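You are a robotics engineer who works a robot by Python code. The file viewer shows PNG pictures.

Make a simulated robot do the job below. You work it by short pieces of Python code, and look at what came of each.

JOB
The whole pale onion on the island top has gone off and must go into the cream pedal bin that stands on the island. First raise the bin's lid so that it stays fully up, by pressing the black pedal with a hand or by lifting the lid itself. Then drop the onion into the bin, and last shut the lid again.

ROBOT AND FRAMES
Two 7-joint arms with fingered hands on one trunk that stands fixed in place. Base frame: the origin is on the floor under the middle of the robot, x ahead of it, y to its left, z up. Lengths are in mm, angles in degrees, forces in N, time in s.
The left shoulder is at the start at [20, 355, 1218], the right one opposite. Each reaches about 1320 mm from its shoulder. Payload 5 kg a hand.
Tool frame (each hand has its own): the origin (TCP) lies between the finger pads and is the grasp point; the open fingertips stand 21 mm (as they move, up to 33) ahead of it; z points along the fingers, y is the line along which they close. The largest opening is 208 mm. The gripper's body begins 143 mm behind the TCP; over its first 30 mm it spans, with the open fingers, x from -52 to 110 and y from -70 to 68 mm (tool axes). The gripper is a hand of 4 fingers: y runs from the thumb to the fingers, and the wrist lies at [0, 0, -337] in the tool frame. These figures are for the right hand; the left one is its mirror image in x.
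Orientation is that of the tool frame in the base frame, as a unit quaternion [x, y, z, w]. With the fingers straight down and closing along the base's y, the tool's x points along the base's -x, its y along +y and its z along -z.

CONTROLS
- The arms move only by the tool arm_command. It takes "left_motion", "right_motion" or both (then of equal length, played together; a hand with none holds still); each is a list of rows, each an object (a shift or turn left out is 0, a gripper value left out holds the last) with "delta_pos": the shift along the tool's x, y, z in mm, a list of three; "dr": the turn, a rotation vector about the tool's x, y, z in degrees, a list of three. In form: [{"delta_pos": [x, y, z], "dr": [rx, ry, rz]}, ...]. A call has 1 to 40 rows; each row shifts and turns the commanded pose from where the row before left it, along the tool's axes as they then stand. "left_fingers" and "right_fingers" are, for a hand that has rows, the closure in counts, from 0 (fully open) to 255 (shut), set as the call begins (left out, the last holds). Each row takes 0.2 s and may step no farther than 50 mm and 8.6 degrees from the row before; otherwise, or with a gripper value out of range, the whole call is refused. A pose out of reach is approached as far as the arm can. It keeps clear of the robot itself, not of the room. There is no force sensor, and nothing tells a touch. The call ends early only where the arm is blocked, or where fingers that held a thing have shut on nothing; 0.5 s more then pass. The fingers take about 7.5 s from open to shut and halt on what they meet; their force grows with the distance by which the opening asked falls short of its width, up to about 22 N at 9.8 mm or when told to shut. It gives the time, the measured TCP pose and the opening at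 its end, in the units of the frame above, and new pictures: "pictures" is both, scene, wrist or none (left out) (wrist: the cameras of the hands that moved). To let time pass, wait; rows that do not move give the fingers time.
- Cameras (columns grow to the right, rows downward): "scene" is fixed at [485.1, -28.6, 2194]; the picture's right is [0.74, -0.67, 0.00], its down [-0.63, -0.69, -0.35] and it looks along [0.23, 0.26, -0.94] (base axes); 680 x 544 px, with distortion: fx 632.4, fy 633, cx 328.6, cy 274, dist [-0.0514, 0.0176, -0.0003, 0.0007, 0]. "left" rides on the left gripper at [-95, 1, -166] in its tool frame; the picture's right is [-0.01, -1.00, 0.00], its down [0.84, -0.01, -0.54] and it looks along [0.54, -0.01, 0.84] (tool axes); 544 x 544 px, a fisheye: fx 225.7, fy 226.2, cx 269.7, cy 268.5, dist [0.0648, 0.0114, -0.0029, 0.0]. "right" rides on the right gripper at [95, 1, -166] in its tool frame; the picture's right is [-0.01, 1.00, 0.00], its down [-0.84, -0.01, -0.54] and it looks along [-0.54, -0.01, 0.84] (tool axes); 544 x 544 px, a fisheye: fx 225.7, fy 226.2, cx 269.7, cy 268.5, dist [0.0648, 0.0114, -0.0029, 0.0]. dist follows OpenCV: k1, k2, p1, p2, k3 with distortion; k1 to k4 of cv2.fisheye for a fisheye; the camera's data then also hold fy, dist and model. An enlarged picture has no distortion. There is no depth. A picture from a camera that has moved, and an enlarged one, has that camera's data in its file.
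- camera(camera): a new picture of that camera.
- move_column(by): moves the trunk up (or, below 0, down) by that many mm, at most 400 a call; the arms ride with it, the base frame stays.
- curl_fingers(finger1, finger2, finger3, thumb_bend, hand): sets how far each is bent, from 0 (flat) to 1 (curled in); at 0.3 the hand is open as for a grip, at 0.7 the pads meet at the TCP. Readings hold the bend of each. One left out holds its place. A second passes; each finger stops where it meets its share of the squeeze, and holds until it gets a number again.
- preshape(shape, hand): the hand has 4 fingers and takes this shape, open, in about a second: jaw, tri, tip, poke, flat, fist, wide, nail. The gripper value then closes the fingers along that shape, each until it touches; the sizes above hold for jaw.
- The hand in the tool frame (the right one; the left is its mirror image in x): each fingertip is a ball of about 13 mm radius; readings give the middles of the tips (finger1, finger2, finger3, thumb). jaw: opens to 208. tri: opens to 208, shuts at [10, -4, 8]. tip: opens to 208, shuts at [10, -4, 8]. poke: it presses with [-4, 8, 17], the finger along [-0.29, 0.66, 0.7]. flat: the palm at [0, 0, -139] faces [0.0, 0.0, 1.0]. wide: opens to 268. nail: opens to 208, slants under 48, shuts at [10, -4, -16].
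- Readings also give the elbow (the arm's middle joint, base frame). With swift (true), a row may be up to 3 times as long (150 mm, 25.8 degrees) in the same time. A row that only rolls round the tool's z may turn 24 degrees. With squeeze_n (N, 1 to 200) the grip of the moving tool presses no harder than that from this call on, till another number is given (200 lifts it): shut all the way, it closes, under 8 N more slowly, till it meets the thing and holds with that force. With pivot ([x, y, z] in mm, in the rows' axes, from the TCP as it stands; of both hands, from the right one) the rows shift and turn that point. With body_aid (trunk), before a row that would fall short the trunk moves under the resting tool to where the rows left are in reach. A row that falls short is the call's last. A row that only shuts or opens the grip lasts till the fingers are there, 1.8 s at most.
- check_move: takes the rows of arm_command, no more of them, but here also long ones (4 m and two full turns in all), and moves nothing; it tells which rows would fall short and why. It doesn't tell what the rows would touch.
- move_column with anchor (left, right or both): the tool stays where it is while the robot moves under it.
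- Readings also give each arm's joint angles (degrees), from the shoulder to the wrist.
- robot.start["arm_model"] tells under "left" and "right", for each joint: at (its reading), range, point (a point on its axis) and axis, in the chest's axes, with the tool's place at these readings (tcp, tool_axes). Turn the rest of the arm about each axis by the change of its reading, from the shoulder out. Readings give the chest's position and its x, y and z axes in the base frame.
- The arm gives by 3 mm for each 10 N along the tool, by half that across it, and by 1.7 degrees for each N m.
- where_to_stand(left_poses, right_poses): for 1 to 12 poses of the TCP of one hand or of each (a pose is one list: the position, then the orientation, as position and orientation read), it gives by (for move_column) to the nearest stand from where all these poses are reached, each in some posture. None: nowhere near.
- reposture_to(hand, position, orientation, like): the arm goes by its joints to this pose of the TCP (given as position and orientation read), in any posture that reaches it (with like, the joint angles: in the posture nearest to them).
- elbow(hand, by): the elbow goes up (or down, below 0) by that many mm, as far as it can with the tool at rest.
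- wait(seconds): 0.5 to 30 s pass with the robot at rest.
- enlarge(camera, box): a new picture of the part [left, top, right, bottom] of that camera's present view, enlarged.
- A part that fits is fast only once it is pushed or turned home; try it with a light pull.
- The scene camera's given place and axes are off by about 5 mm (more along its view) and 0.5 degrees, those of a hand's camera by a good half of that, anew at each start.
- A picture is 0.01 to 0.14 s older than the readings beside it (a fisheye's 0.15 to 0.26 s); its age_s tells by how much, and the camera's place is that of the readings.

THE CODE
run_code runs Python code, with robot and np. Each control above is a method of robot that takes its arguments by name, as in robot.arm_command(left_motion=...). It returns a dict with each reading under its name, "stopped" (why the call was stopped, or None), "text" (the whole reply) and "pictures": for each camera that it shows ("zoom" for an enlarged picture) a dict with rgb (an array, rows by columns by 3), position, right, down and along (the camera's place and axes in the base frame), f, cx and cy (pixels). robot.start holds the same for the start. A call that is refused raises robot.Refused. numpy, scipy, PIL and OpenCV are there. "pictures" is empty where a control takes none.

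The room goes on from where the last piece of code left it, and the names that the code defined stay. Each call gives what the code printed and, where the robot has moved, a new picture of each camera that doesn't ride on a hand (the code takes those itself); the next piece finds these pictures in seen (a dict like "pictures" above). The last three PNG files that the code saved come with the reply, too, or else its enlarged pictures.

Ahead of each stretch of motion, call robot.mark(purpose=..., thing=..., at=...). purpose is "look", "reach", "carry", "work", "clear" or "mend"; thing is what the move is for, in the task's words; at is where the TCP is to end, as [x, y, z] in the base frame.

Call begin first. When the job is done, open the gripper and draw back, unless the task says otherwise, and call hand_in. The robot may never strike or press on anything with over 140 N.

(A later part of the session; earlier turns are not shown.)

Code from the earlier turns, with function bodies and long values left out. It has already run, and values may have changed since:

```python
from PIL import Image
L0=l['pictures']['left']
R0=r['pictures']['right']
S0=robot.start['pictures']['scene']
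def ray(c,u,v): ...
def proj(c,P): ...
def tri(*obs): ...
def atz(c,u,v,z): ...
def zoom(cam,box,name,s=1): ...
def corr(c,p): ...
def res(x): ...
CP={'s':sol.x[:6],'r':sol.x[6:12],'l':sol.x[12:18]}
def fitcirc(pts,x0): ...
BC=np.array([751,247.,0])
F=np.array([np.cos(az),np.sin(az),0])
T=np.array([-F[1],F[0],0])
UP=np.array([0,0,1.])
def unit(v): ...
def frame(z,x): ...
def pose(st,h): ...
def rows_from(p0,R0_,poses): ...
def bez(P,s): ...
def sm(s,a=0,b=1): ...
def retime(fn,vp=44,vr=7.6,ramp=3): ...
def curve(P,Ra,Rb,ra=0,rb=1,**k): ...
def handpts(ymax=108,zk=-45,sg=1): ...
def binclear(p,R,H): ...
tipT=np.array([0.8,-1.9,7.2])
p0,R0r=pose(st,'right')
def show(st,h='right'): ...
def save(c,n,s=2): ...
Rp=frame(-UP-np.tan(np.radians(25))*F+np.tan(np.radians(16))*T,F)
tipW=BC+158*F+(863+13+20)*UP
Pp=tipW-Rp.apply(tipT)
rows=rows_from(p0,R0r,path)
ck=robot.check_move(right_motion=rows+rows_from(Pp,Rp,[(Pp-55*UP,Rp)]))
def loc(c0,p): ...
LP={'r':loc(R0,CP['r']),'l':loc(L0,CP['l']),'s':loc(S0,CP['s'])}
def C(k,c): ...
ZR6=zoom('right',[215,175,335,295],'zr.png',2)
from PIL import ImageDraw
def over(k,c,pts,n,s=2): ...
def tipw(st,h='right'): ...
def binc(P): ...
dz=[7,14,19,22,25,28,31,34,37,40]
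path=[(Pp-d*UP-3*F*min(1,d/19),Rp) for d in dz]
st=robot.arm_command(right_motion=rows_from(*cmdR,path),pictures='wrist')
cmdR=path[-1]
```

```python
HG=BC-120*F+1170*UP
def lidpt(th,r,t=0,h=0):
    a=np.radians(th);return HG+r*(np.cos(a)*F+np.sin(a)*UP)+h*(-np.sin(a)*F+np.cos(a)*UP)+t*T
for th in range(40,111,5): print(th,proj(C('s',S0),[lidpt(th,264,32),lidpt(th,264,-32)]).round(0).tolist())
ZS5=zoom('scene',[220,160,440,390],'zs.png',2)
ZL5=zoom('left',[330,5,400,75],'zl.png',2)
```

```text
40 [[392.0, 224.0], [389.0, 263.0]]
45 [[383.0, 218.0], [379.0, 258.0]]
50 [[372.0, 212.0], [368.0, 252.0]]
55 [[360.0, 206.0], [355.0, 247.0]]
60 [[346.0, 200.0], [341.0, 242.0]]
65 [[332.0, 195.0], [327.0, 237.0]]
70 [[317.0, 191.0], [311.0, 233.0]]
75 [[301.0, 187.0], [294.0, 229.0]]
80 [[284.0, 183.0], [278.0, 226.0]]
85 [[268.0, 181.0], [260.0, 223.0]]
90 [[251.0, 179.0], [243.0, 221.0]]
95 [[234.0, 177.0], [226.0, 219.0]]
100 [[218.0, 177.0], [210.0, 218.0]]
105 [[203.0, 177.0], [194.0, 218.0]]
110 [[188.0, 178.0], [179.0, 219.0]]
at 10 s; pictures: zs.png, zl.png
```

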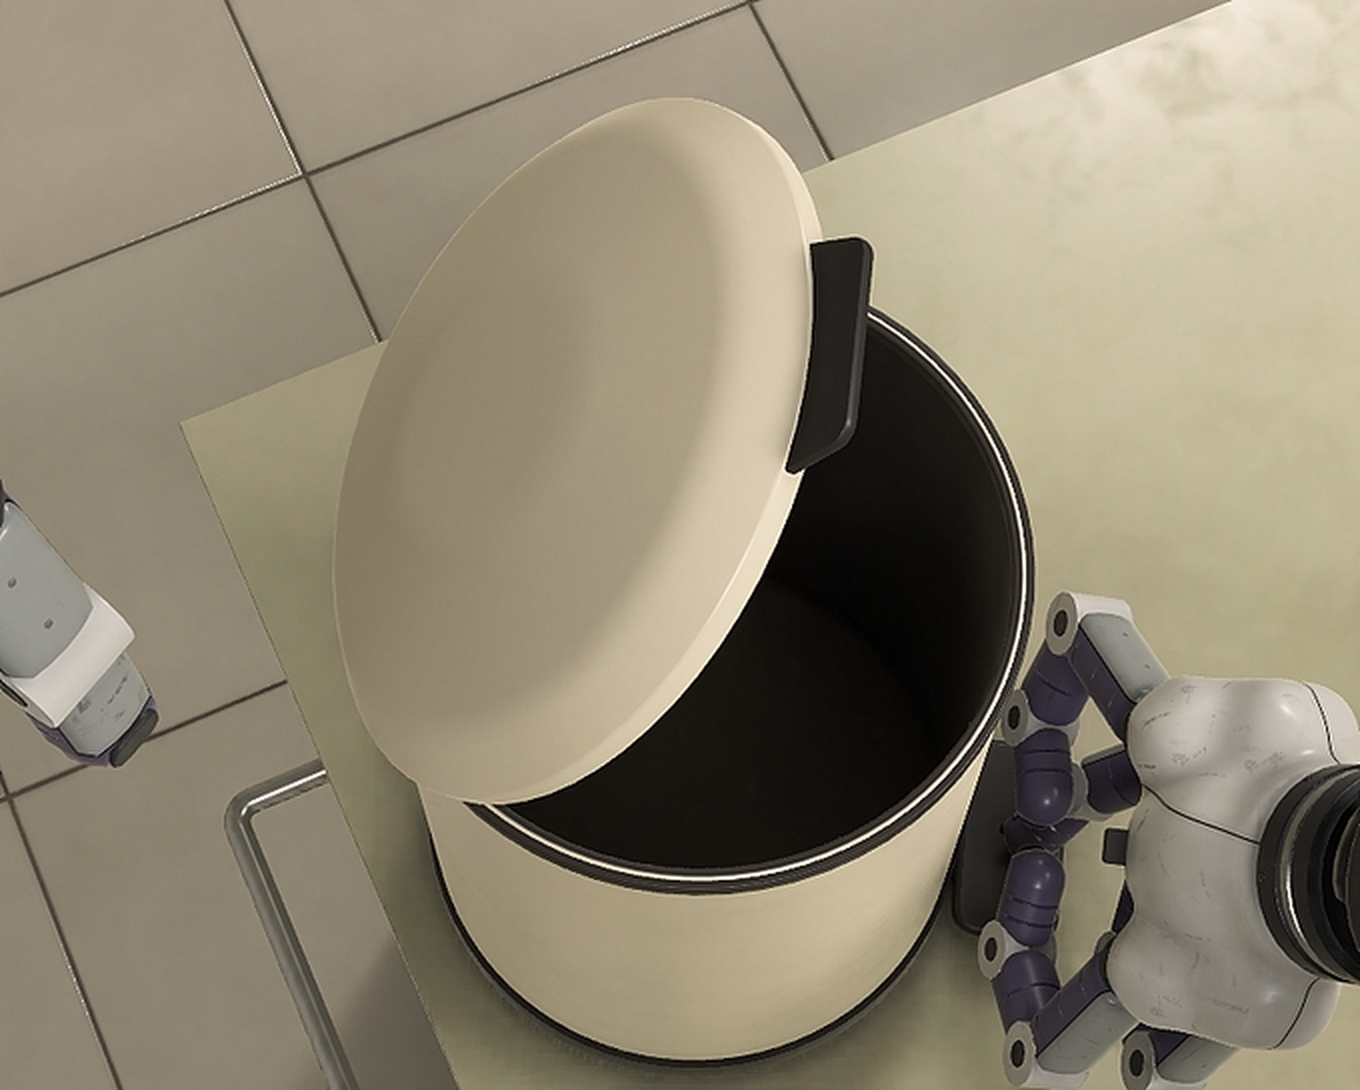

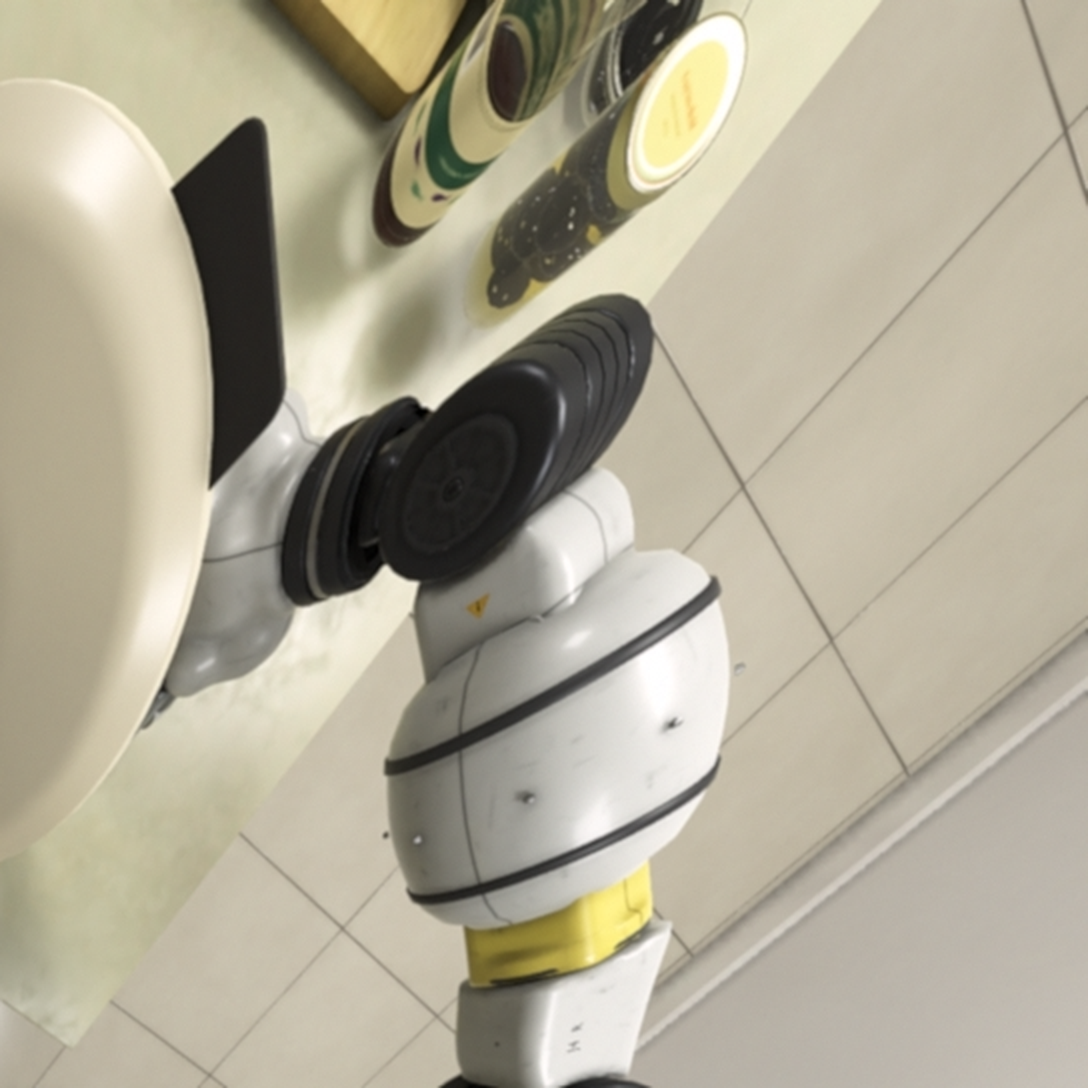

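```python
A51=[tri((C('s',ZS5),868/2,243/2),(C('l',ZL5),258/2,120/2)),tri((C('s',ZS5),848/2,438/2),(C('l',ZL5),283/2,405/2))]
print(A51,binc([a[0] for a in A51]))
path=[(cmdR[0]-d*UP,Rp) for d in [2,4,5.5,7,8,9,10]]
robot.mark(purpose='work',thing='black pedal',at=[float(a) for a in path[-1][0]])
st=robot.arm_command(right_motion=rows_from(*cmdR,path),pictures='wrist');cmdR=path[-1];show(st);print(cmdR[0],binc(tipw(st)))
save(st['pictures']['right'],'r1.png')
save(robot.camera(camera='left')['pictures']['left'],'l1.png')
```

```text
[(array([ 806.3,  233.6, 1372.1]), [0.1, 0.1]), (array([ 758. ,  190.7, 1372.1]), [0.5, 0.5])] [[  46.7   32.5 1372.1]
 [  46.8  -32.1 1372.1]]
t 11.7 stopped None
  position [854.5, 125.8, 859.1]
  orientation [0.895, -0.371, -0.133, -0.211]
  opening 0.0
  bend [0.81, 0.8, 0.8, 0.3]
  fingertips [[29.3, 18.1, -52.6], [-29.1, 17.7, -53.5], [-28.4, -17.8, -52.7], [0.0, 0.5, 8.1]]
  joint angles [88.1, 3.1, -95.7, 49.2, -62.8, 68.2, -4.9]
  elbow [528.2, -348.6, 1197.8]
  chest [-1.0, 1.5, 1218.8]
[852.38203253 126.78295579 852.10646776] [[207.7 -30.2 888.6]
 [154.8 -36.7 912.5]
 [155.1  -2.3 921.4]
 [156.   -1.2 851.9]]
at 12 s; pictures: scene, r1.png, l1.png
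```

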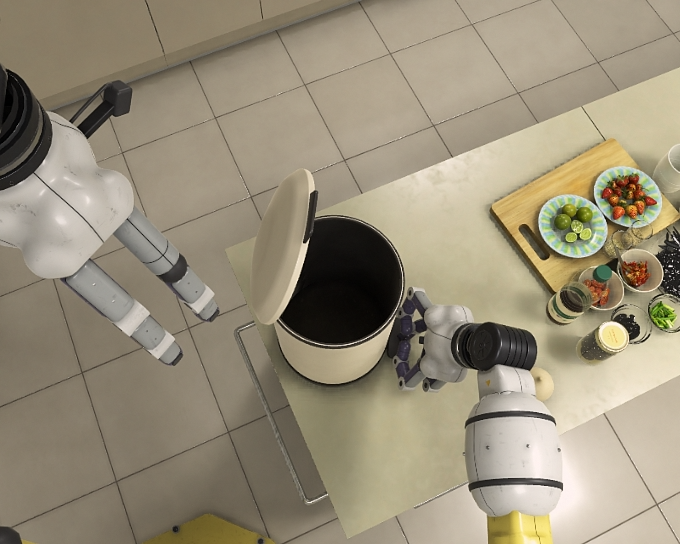

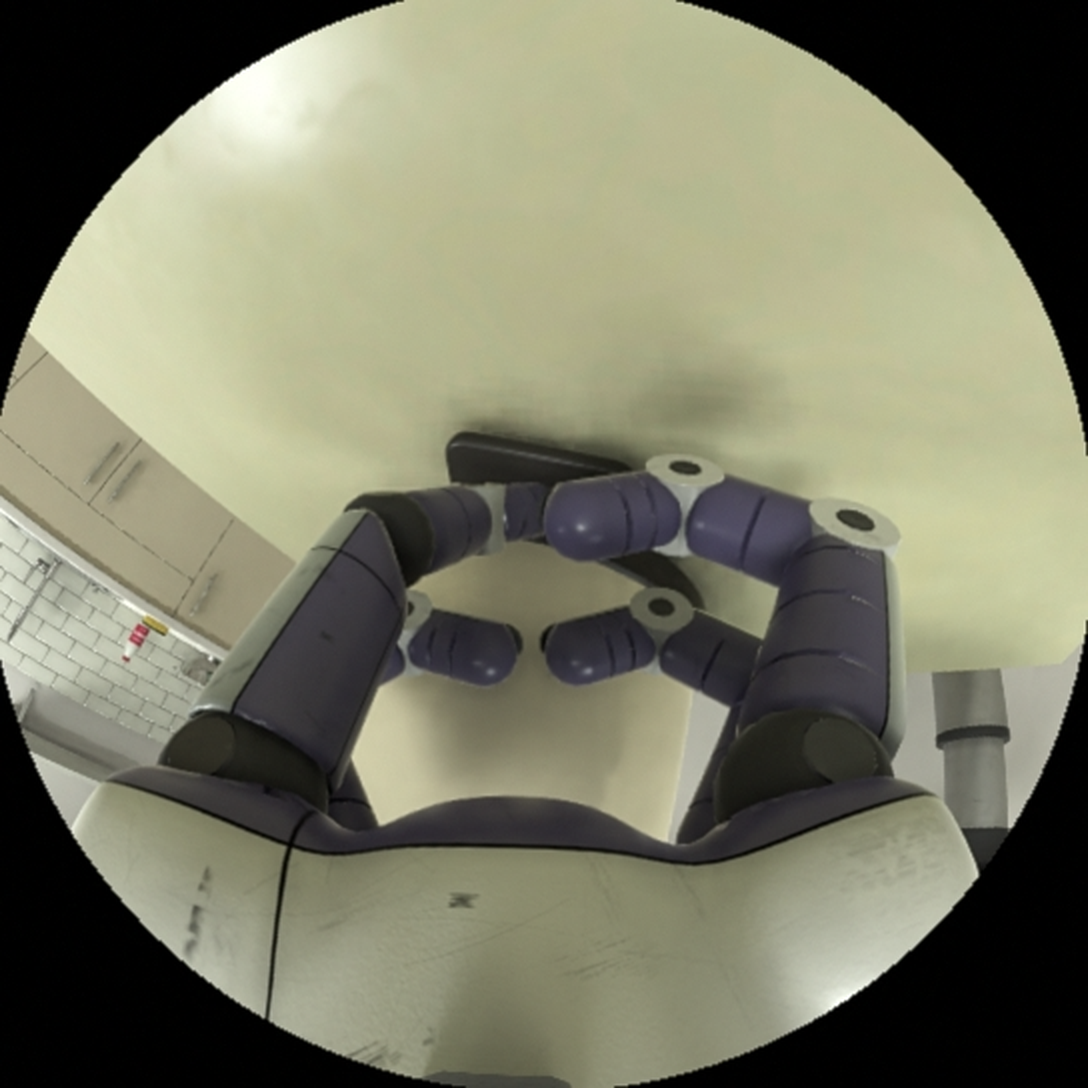

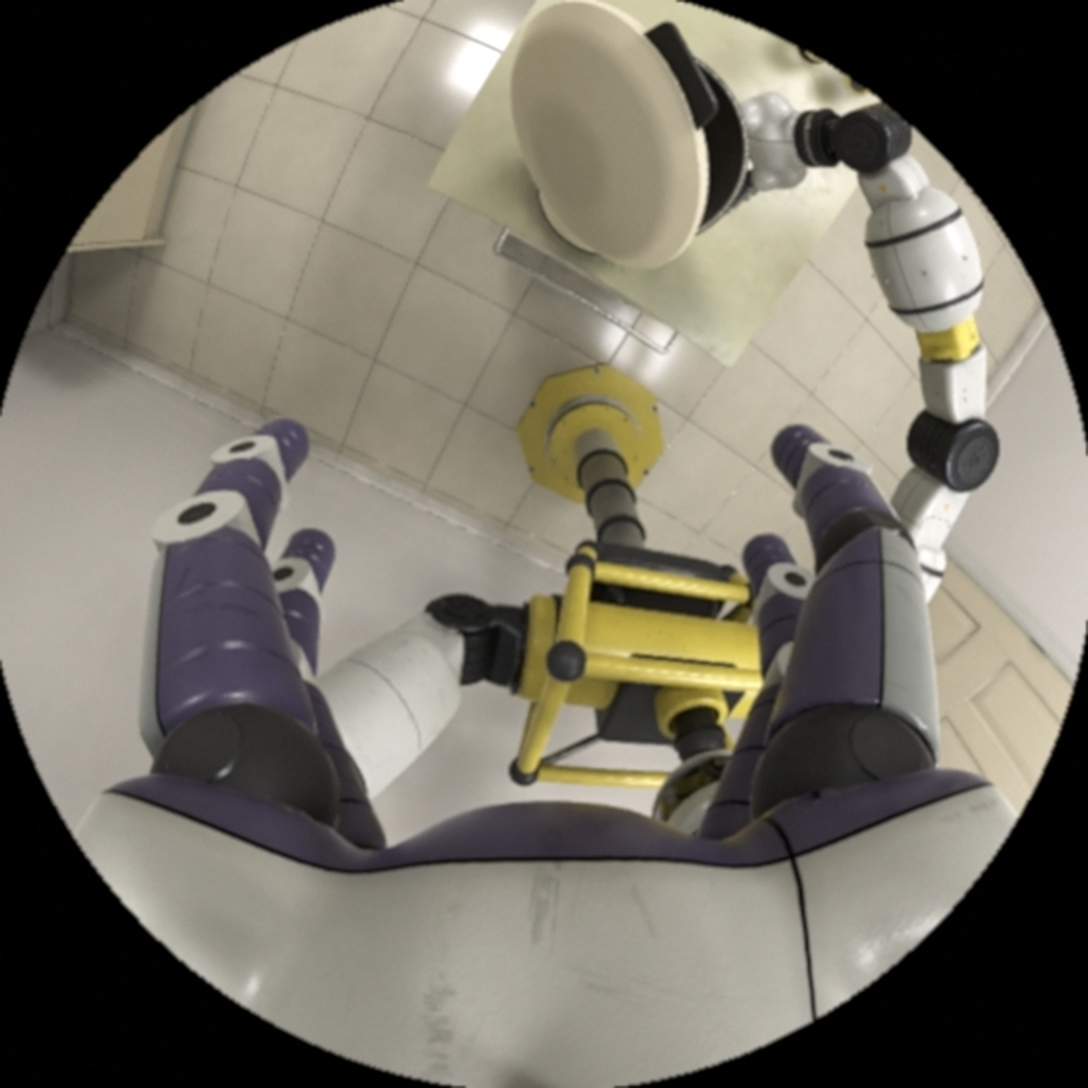

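```python
path=[(cmdR[0]-d*UP,Rp) for d in [1.5,3,4,5]]
robot.mark(purpose='work',thing='black pedal',at=[float(a) for a in path[-1][0]])
st=robot.arm_command(right_motion=rows_from(*cmdR,path),pictures='wrist');cmdR=path[-1];show(st);print(cmdR[0],binc(tipw(st)))
save(st['pictures']['right'],'r1.png')
ZS6=zoom('scene',[220,160,440,390],'zs.png',2)
```

```text
t 12.7 stopped None
  position [854.7, 125.9, 859.1]
  orientation [0.894, -0.37, -0.134, -0.213]
  opening 0.0
  bend [0.81, 0.8, 0.8, 0.3]
  fingertips [[29.3, 18.1, -52.6], [-29.1, 17.7, -53.5], [-28.4, -17.8, -52.7], [-1.5, 0.1, 8.3]]
  joint angles [88.0, 3.2, -95.6, 49.2, -62.8, 68.1, -5.0]
  elbow [529.2, -347.4, 1198.2]
  chest [-1.5, 1.4, 1218.9]
[852.38203253 126.78295579 847.10646776] [[ 2.078e+02 -3.000e+01  8.883e+02]
 [ 1.551e+02 -3.670e+01  9.124e+02]
 [ 1.554e+02 -2.300e+00  9.214e+02]
 [ 1.546e+02 -7.000e-01  8.524e+02]]
at 13 s; pictures: scene, r1.png, zs.png
```

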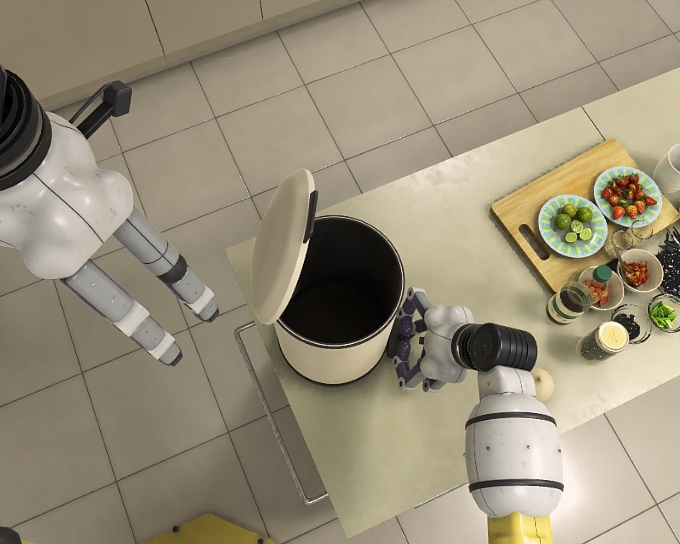

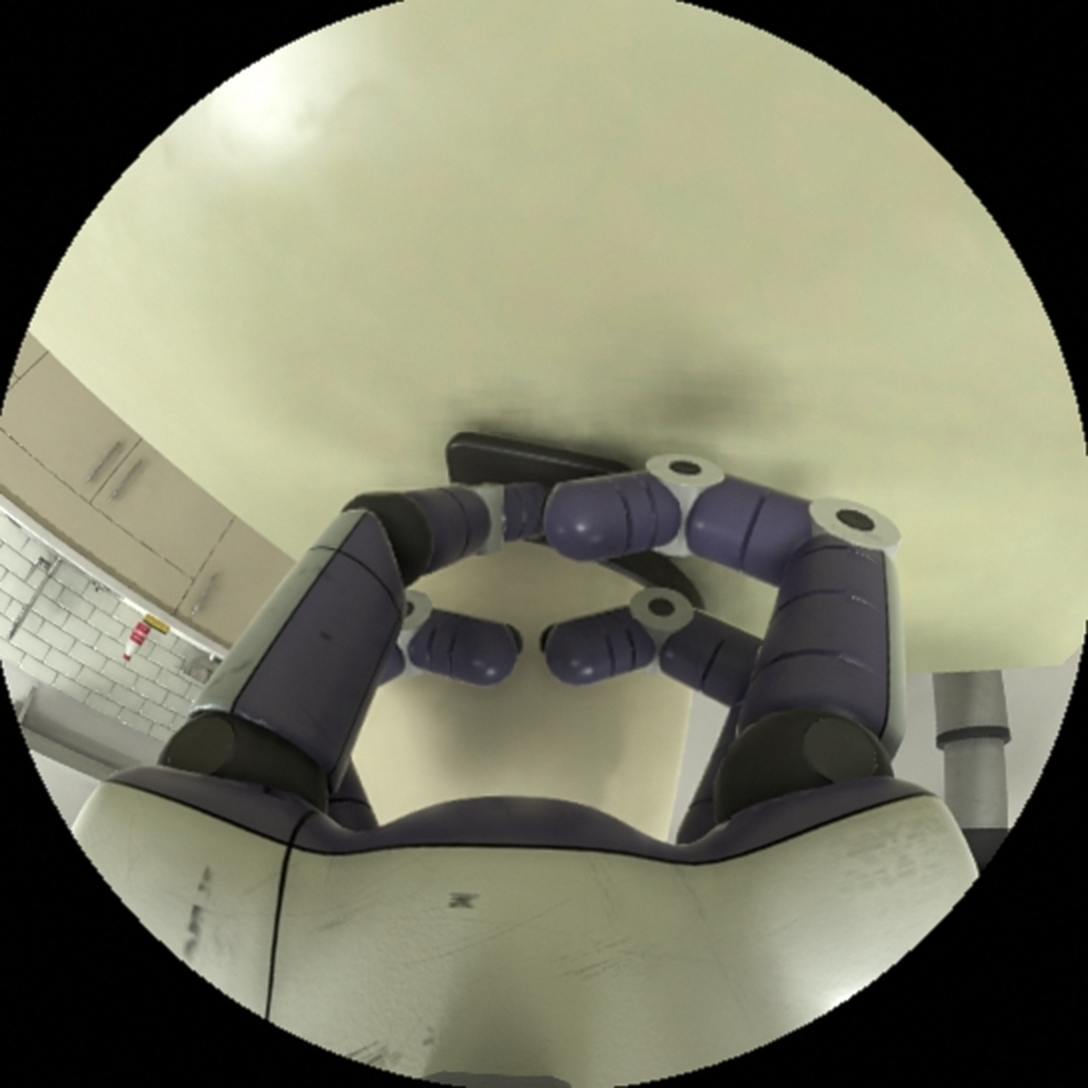

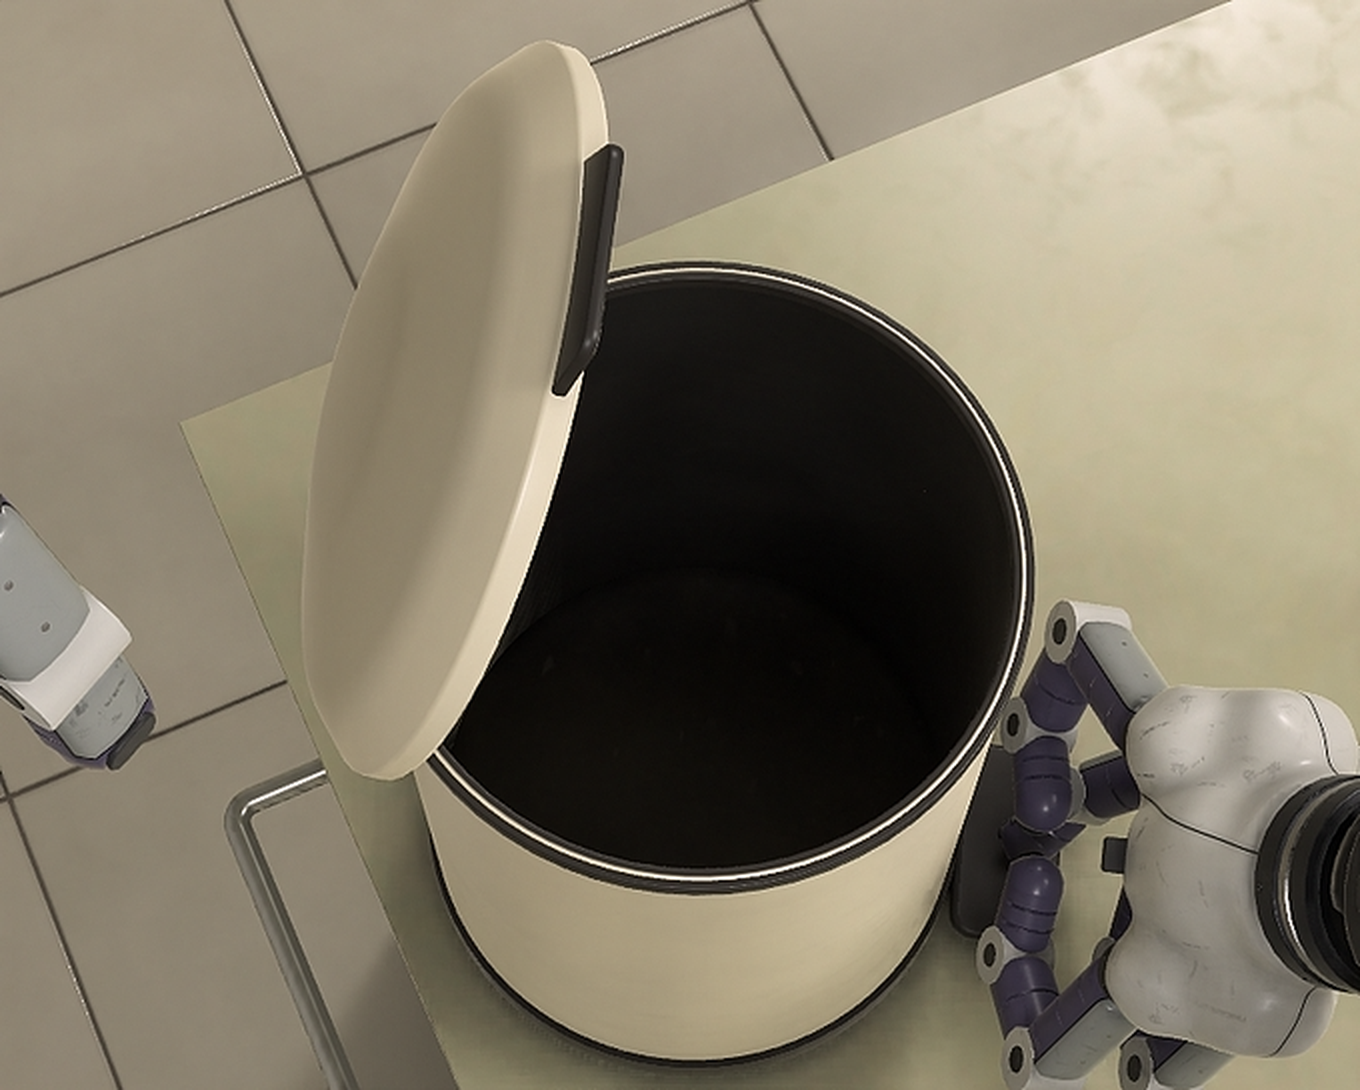

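```python
path=[(cmdR[0]+d*UP+f*F,Rp) for d,f in [(6,0),(13,0),(24,2),(42,8),(58,16)]]
robot.mark(purpose='clear',thing='black pedal',at=[float(a) for a in path[-1][0]])
st=robot.arm_command(right_motion=rows_from(*cmdR,path),pictures='wrist');cmdR=path[-1];show(st);print(cmdR[0],binc(tipw(st)))
save(st['pictures']['right'],'r1.png')
ZS7=zoom('scene',[220,160,440,390],'zs.png',2)
```

```text
t 14.1 stopped None
  position [863.6, 112.3, 905.0]
  orientation [0.896, -0.371, -0.132, -0.207]
  opening 0.0
  bend [0.81, 0.8, 0.8, 0.3]
  fingertips [[29.3, 18.1, -52.6], [-29.1, 17.7, -53.5], [-28.4, -17.8, -52.7], [1.3, -0.1, 8.9]]
  joint angles [90.7, 3.4, -94.5, 48.2, -62.1, 71.6, -4.8]
  elbow [528.5, -346.6, 1223.2]
  chest [-0.7, 1.5, 1218.2]
[862.9839533  114.79966426 905.10646776] [[223.7 -32.1 934.9]
 [170.7 -38.5 958.6]
 [170.9  -4.1 967.3]
 [173.1  -2.5 896.7]]
at 15 s; pictures: scene, r1.png, zs.png
```

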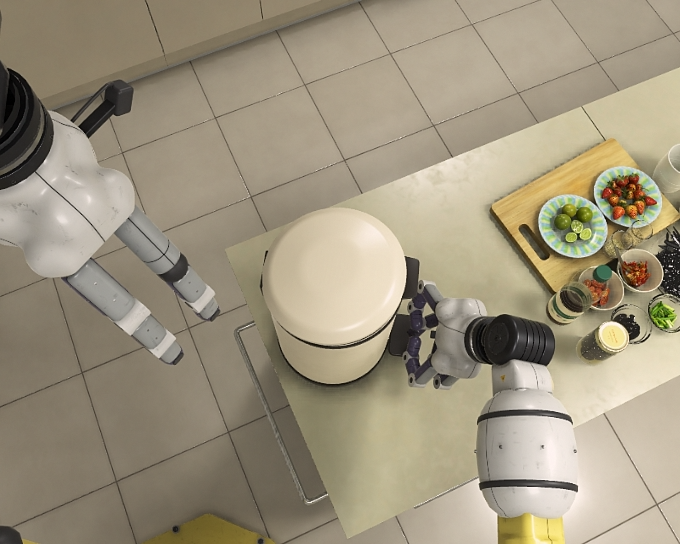

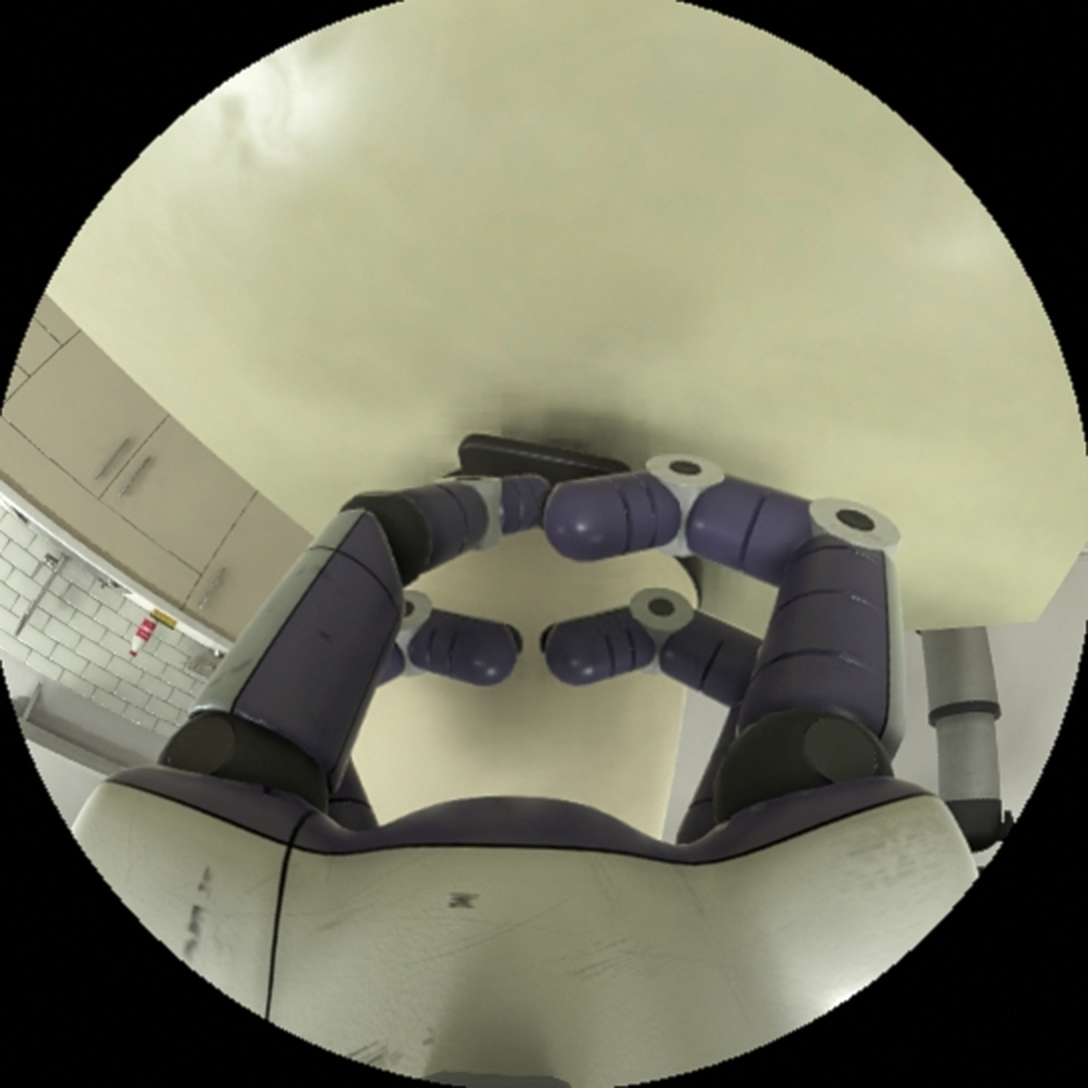

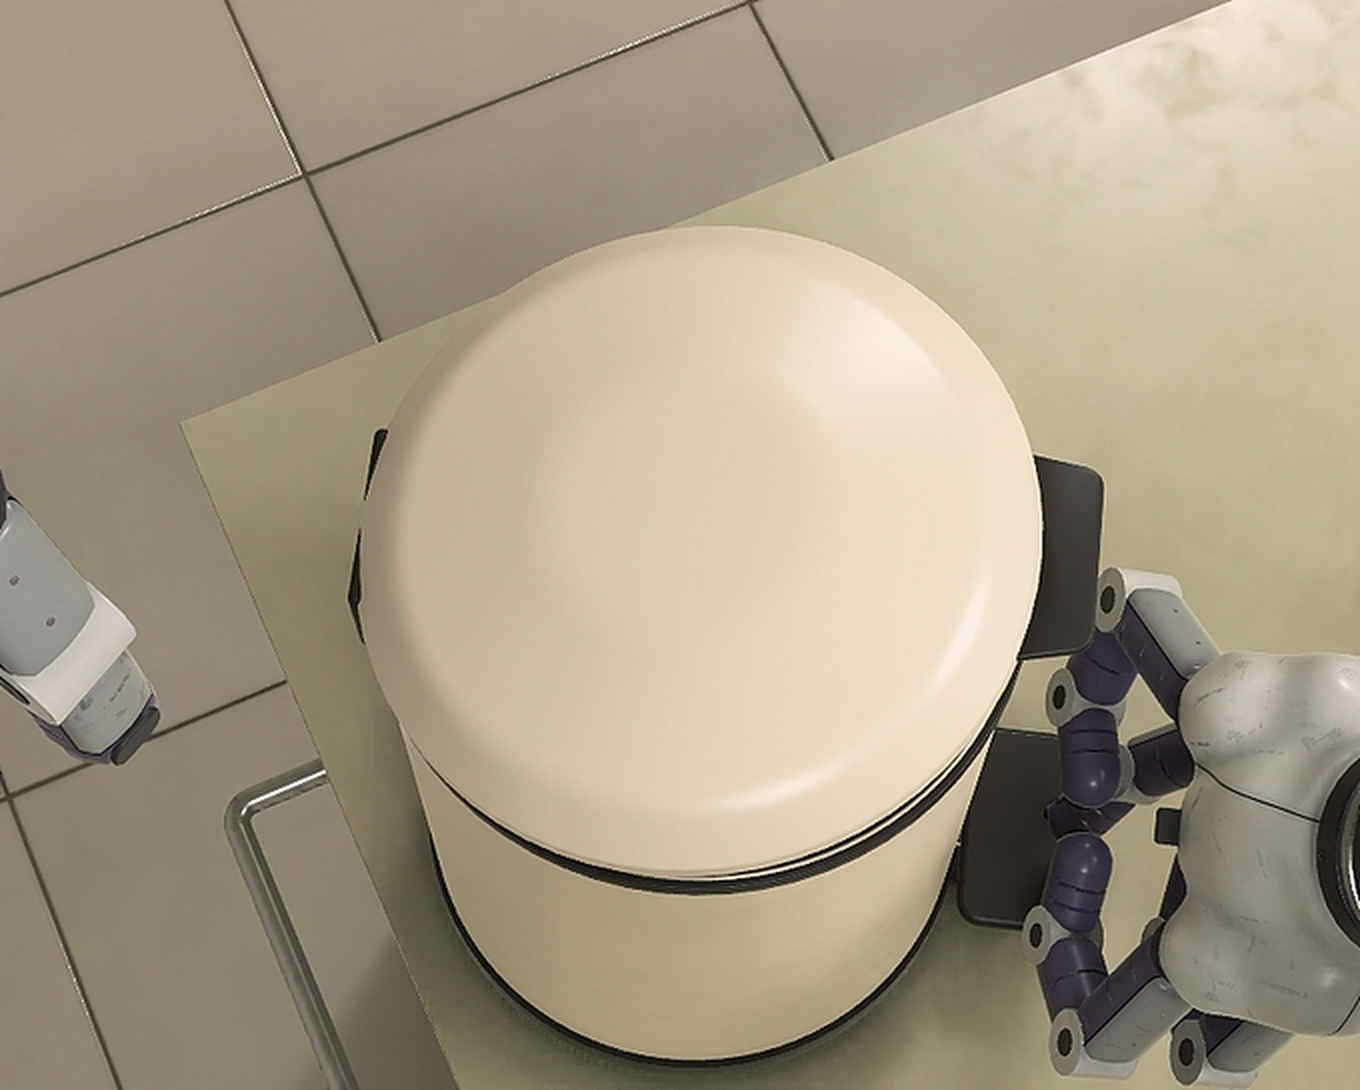

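```python
r=robot.camera(camera='scene');print(r.get('time'))
ZS8=zoom('scene',[220,160,440,390],'zs.png',2)
ZL8=zoom('left',[255,65,300,120],'zl.png',2)
```

```text
None
at 15 s; pictures: zs.png, zl.png
```

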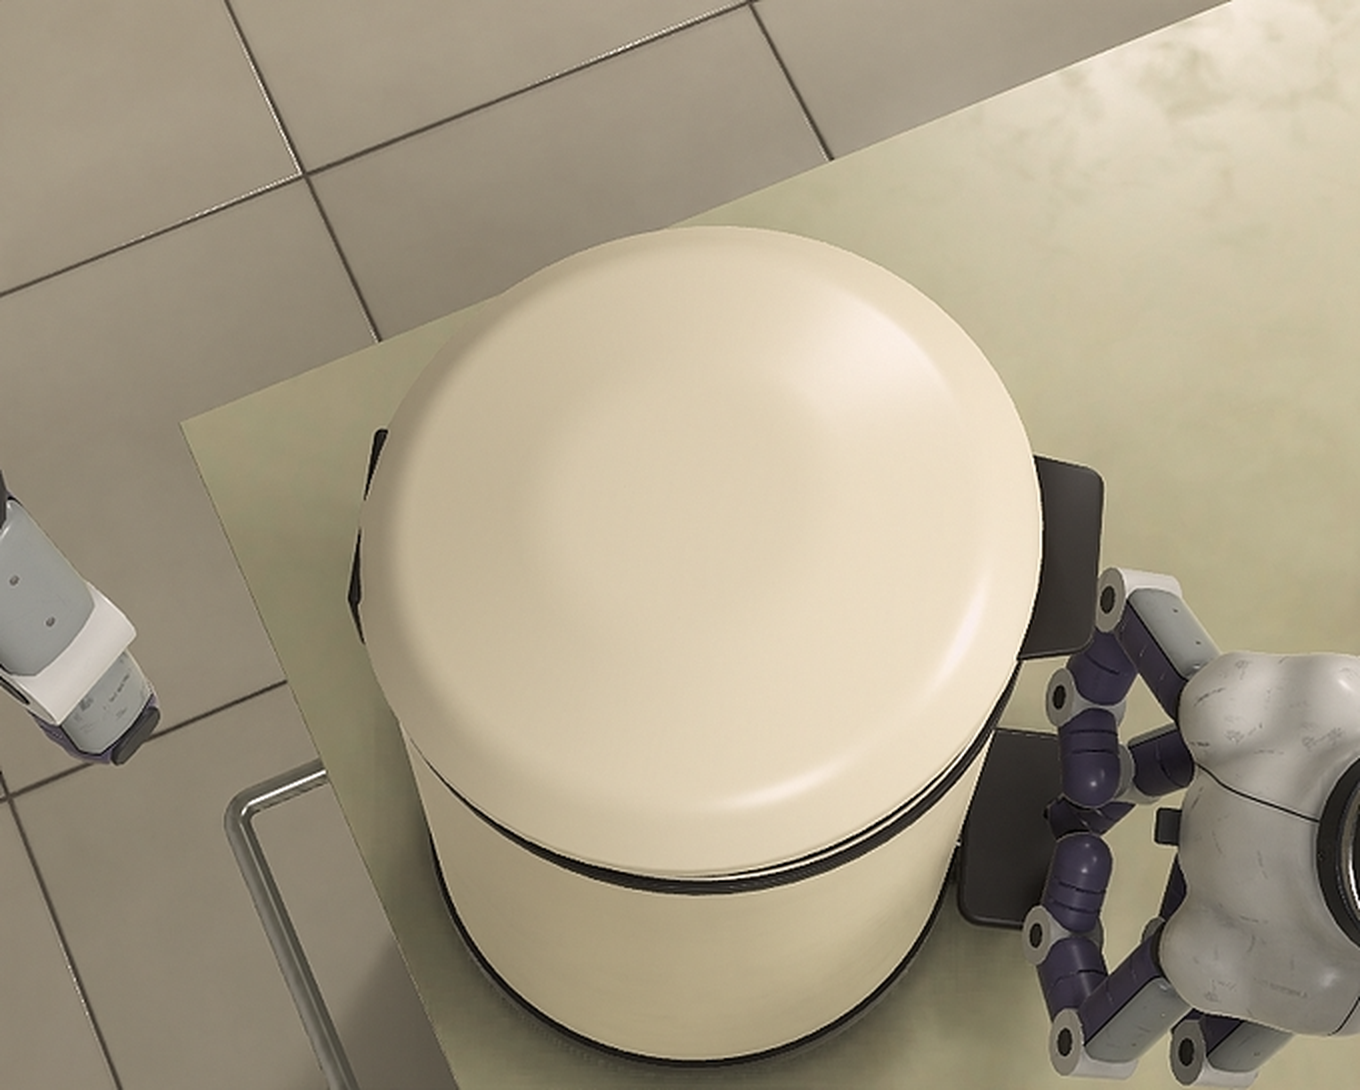

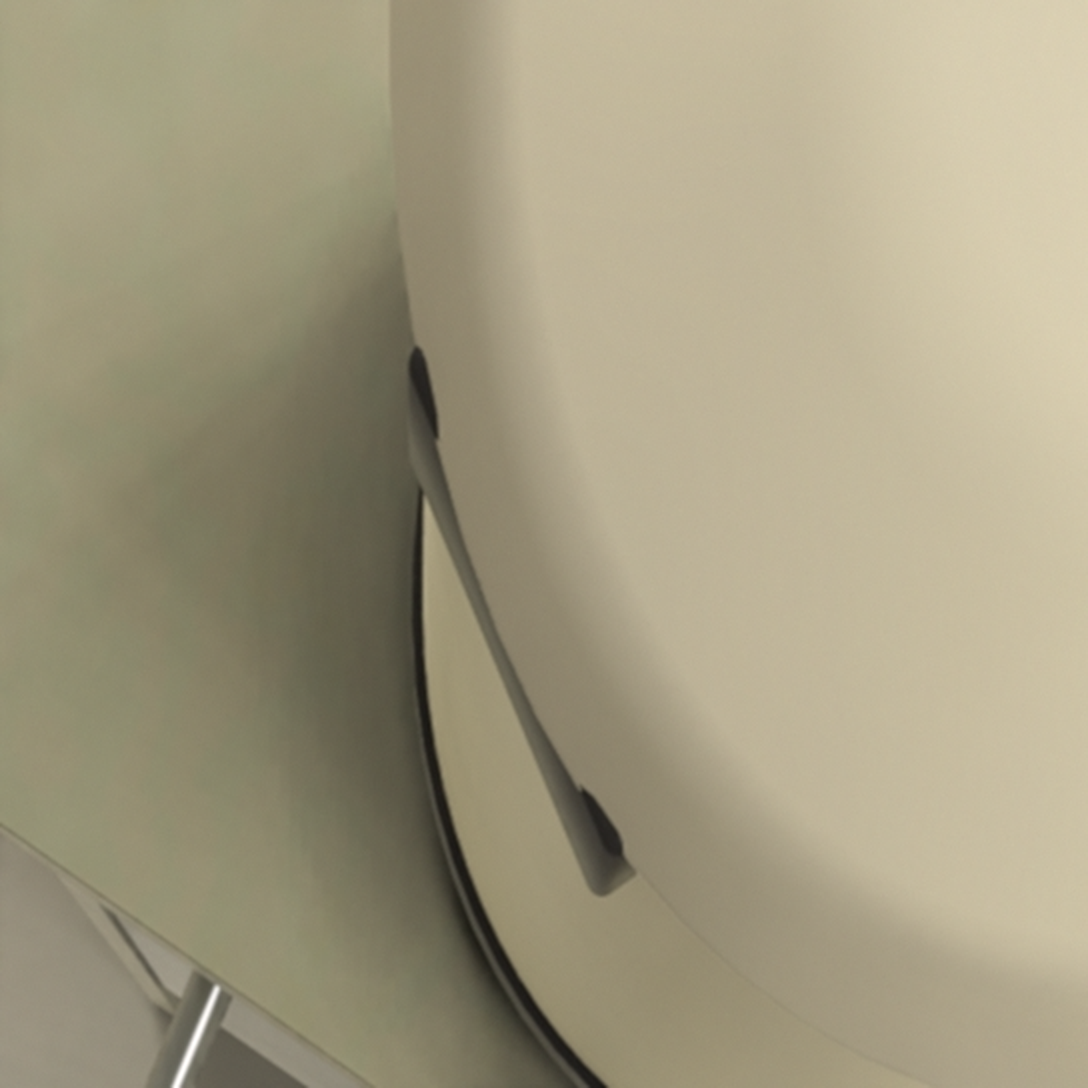

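```python
st=robot.wait(seconds=0.5);print(st['time'])
ZS9=zoom('scene',[220,160,440,390],'zs.png',2)
for th in range(0,16,2): print(th,(2*proj(C('s',ZS9),[lidpt(th,263,32),lidpt(th,263,-32)])).round(0).tolist())
```

```text
15.1
0 [[1095.0, 518.0], [1084.0, 683.0]]
2 [[1098.0, 509.0], [1086.0, 675.0]]
4 [[1100.0, 499.0], [1089.0, 667.0]]
6 [[1101.0, 490.0], [1090.0, 658.0]]
8 [[1102.0, 480.0], [1090.0, 649.0]]
10 [[1101.0, 470.0], [1089.0, 640.0]]
12 [[1099.0, 460.0], [1088.0, 631.0]]
14 [[1097.0, 449.0], [1085.0, 622.0]]
at 15 s; pictures: scene, zs.png
```

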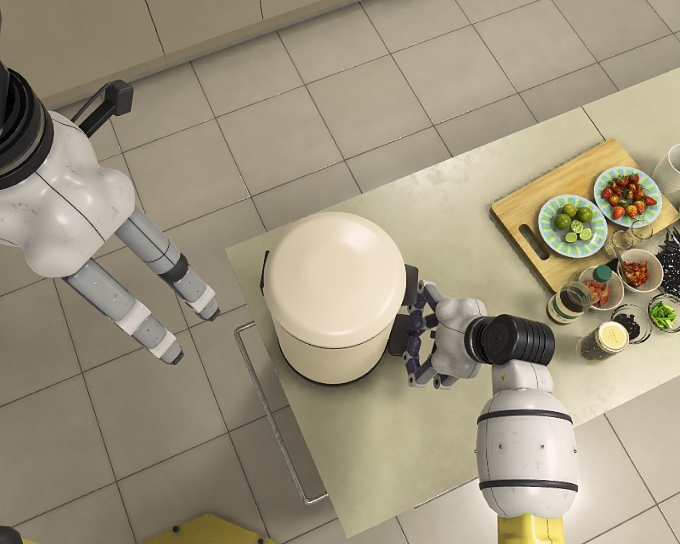

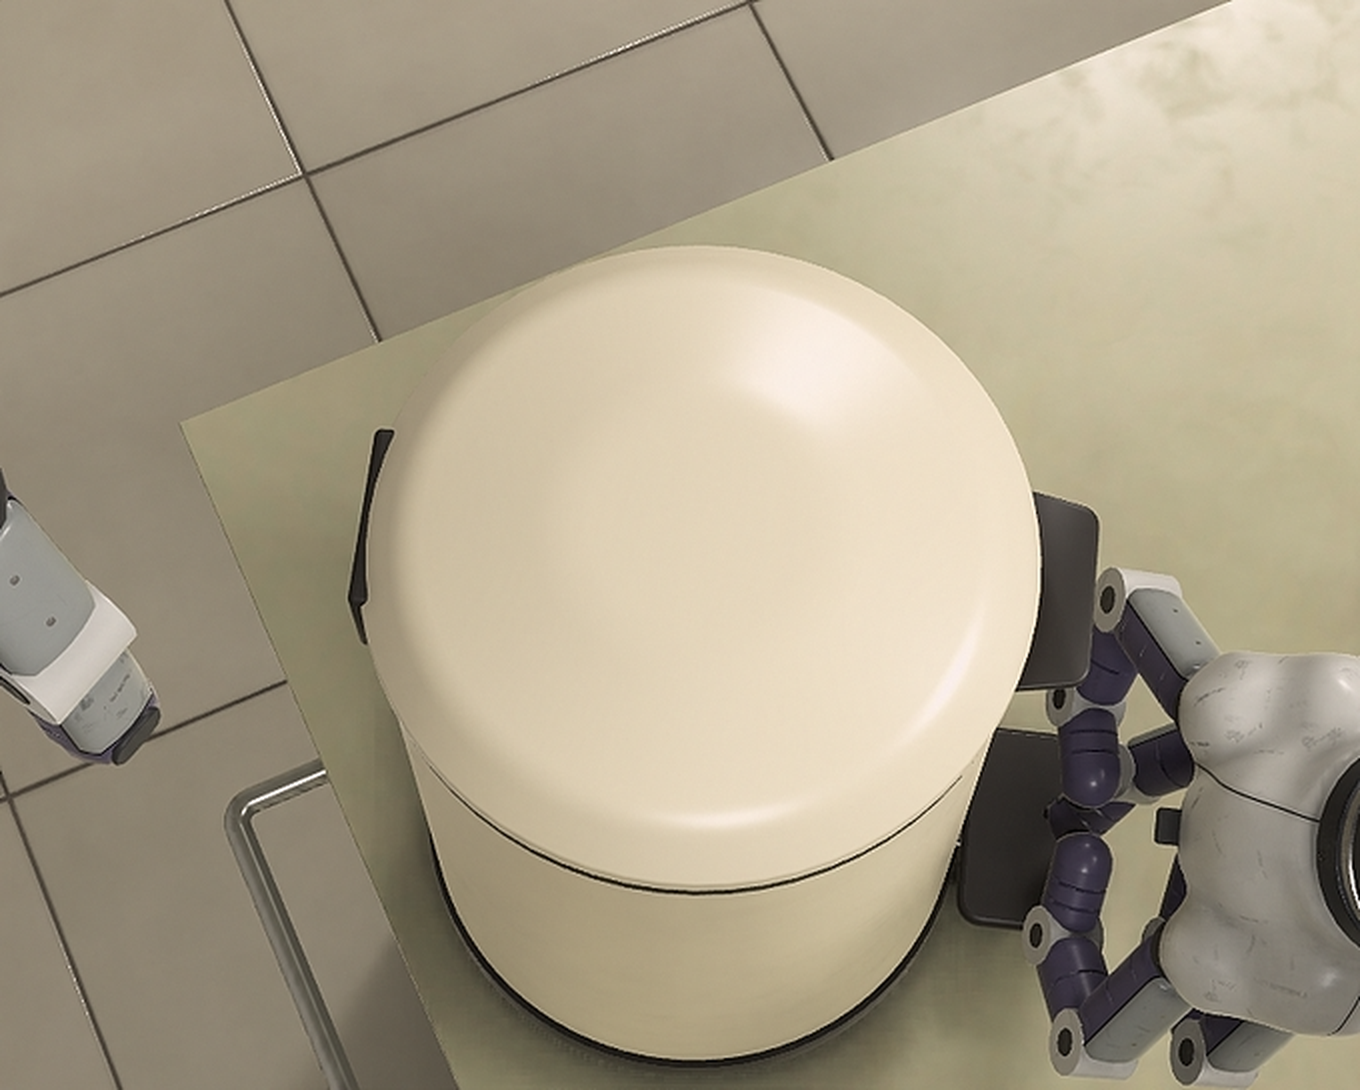

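```python
base=Pp-3*F
path=[(np.array([base[0],base[1],z])+f*F,Rp) for z,f in [(900,7),(892,1),(882,0),(872,0),(861,0),(849,0)]]
robot.mark(purpose='mend',thing='black pedal',at=[float(a) for a in path[-1][0]])
st=robot.arm_command(right_motion=rows_from(*cmdR,path),pictures='scene');cmdR=path[-1];show(st);print(cmdR[0],binc(tipw(st)))
ZS10=zoom('scene',[220,160,440,390],'zs.png',2)
ZL10=zoom('left',[290,5,370,75],'zl.png',2)
```

```text
t 16.7 stopped None
  position [853.8, 125.9, 858.6]
  orientation [0.893, -0.372, -0.133, -0.215]
  opening 0.0
  bend [0.81, 0.8, 0.8, 0.3]
  fingertips [[29.3, 18.1, -52.6], [-29.1, 17.7, -53.5], [-28.4, -17.8, -52.7], [-1.5, 0.1, 7.5]]
  joint angles [87.8, 3.3, -95.1, 49.4, -63.3, 68.3, -4.8]
  elbow [529.5, -347.1, 1191.6]
  chest [-1.2, 0.1, 1217.9]
[852.38203253 126.78295579 849.        ] [[207.1 -31.1 887.7]
 [154.3 -37.5 911.8]
 [154.8  -3.2 920.9]
 [154.4  -1.6 852.6]]
at 17 s; pictures: scene, zs.png, zl.png
```

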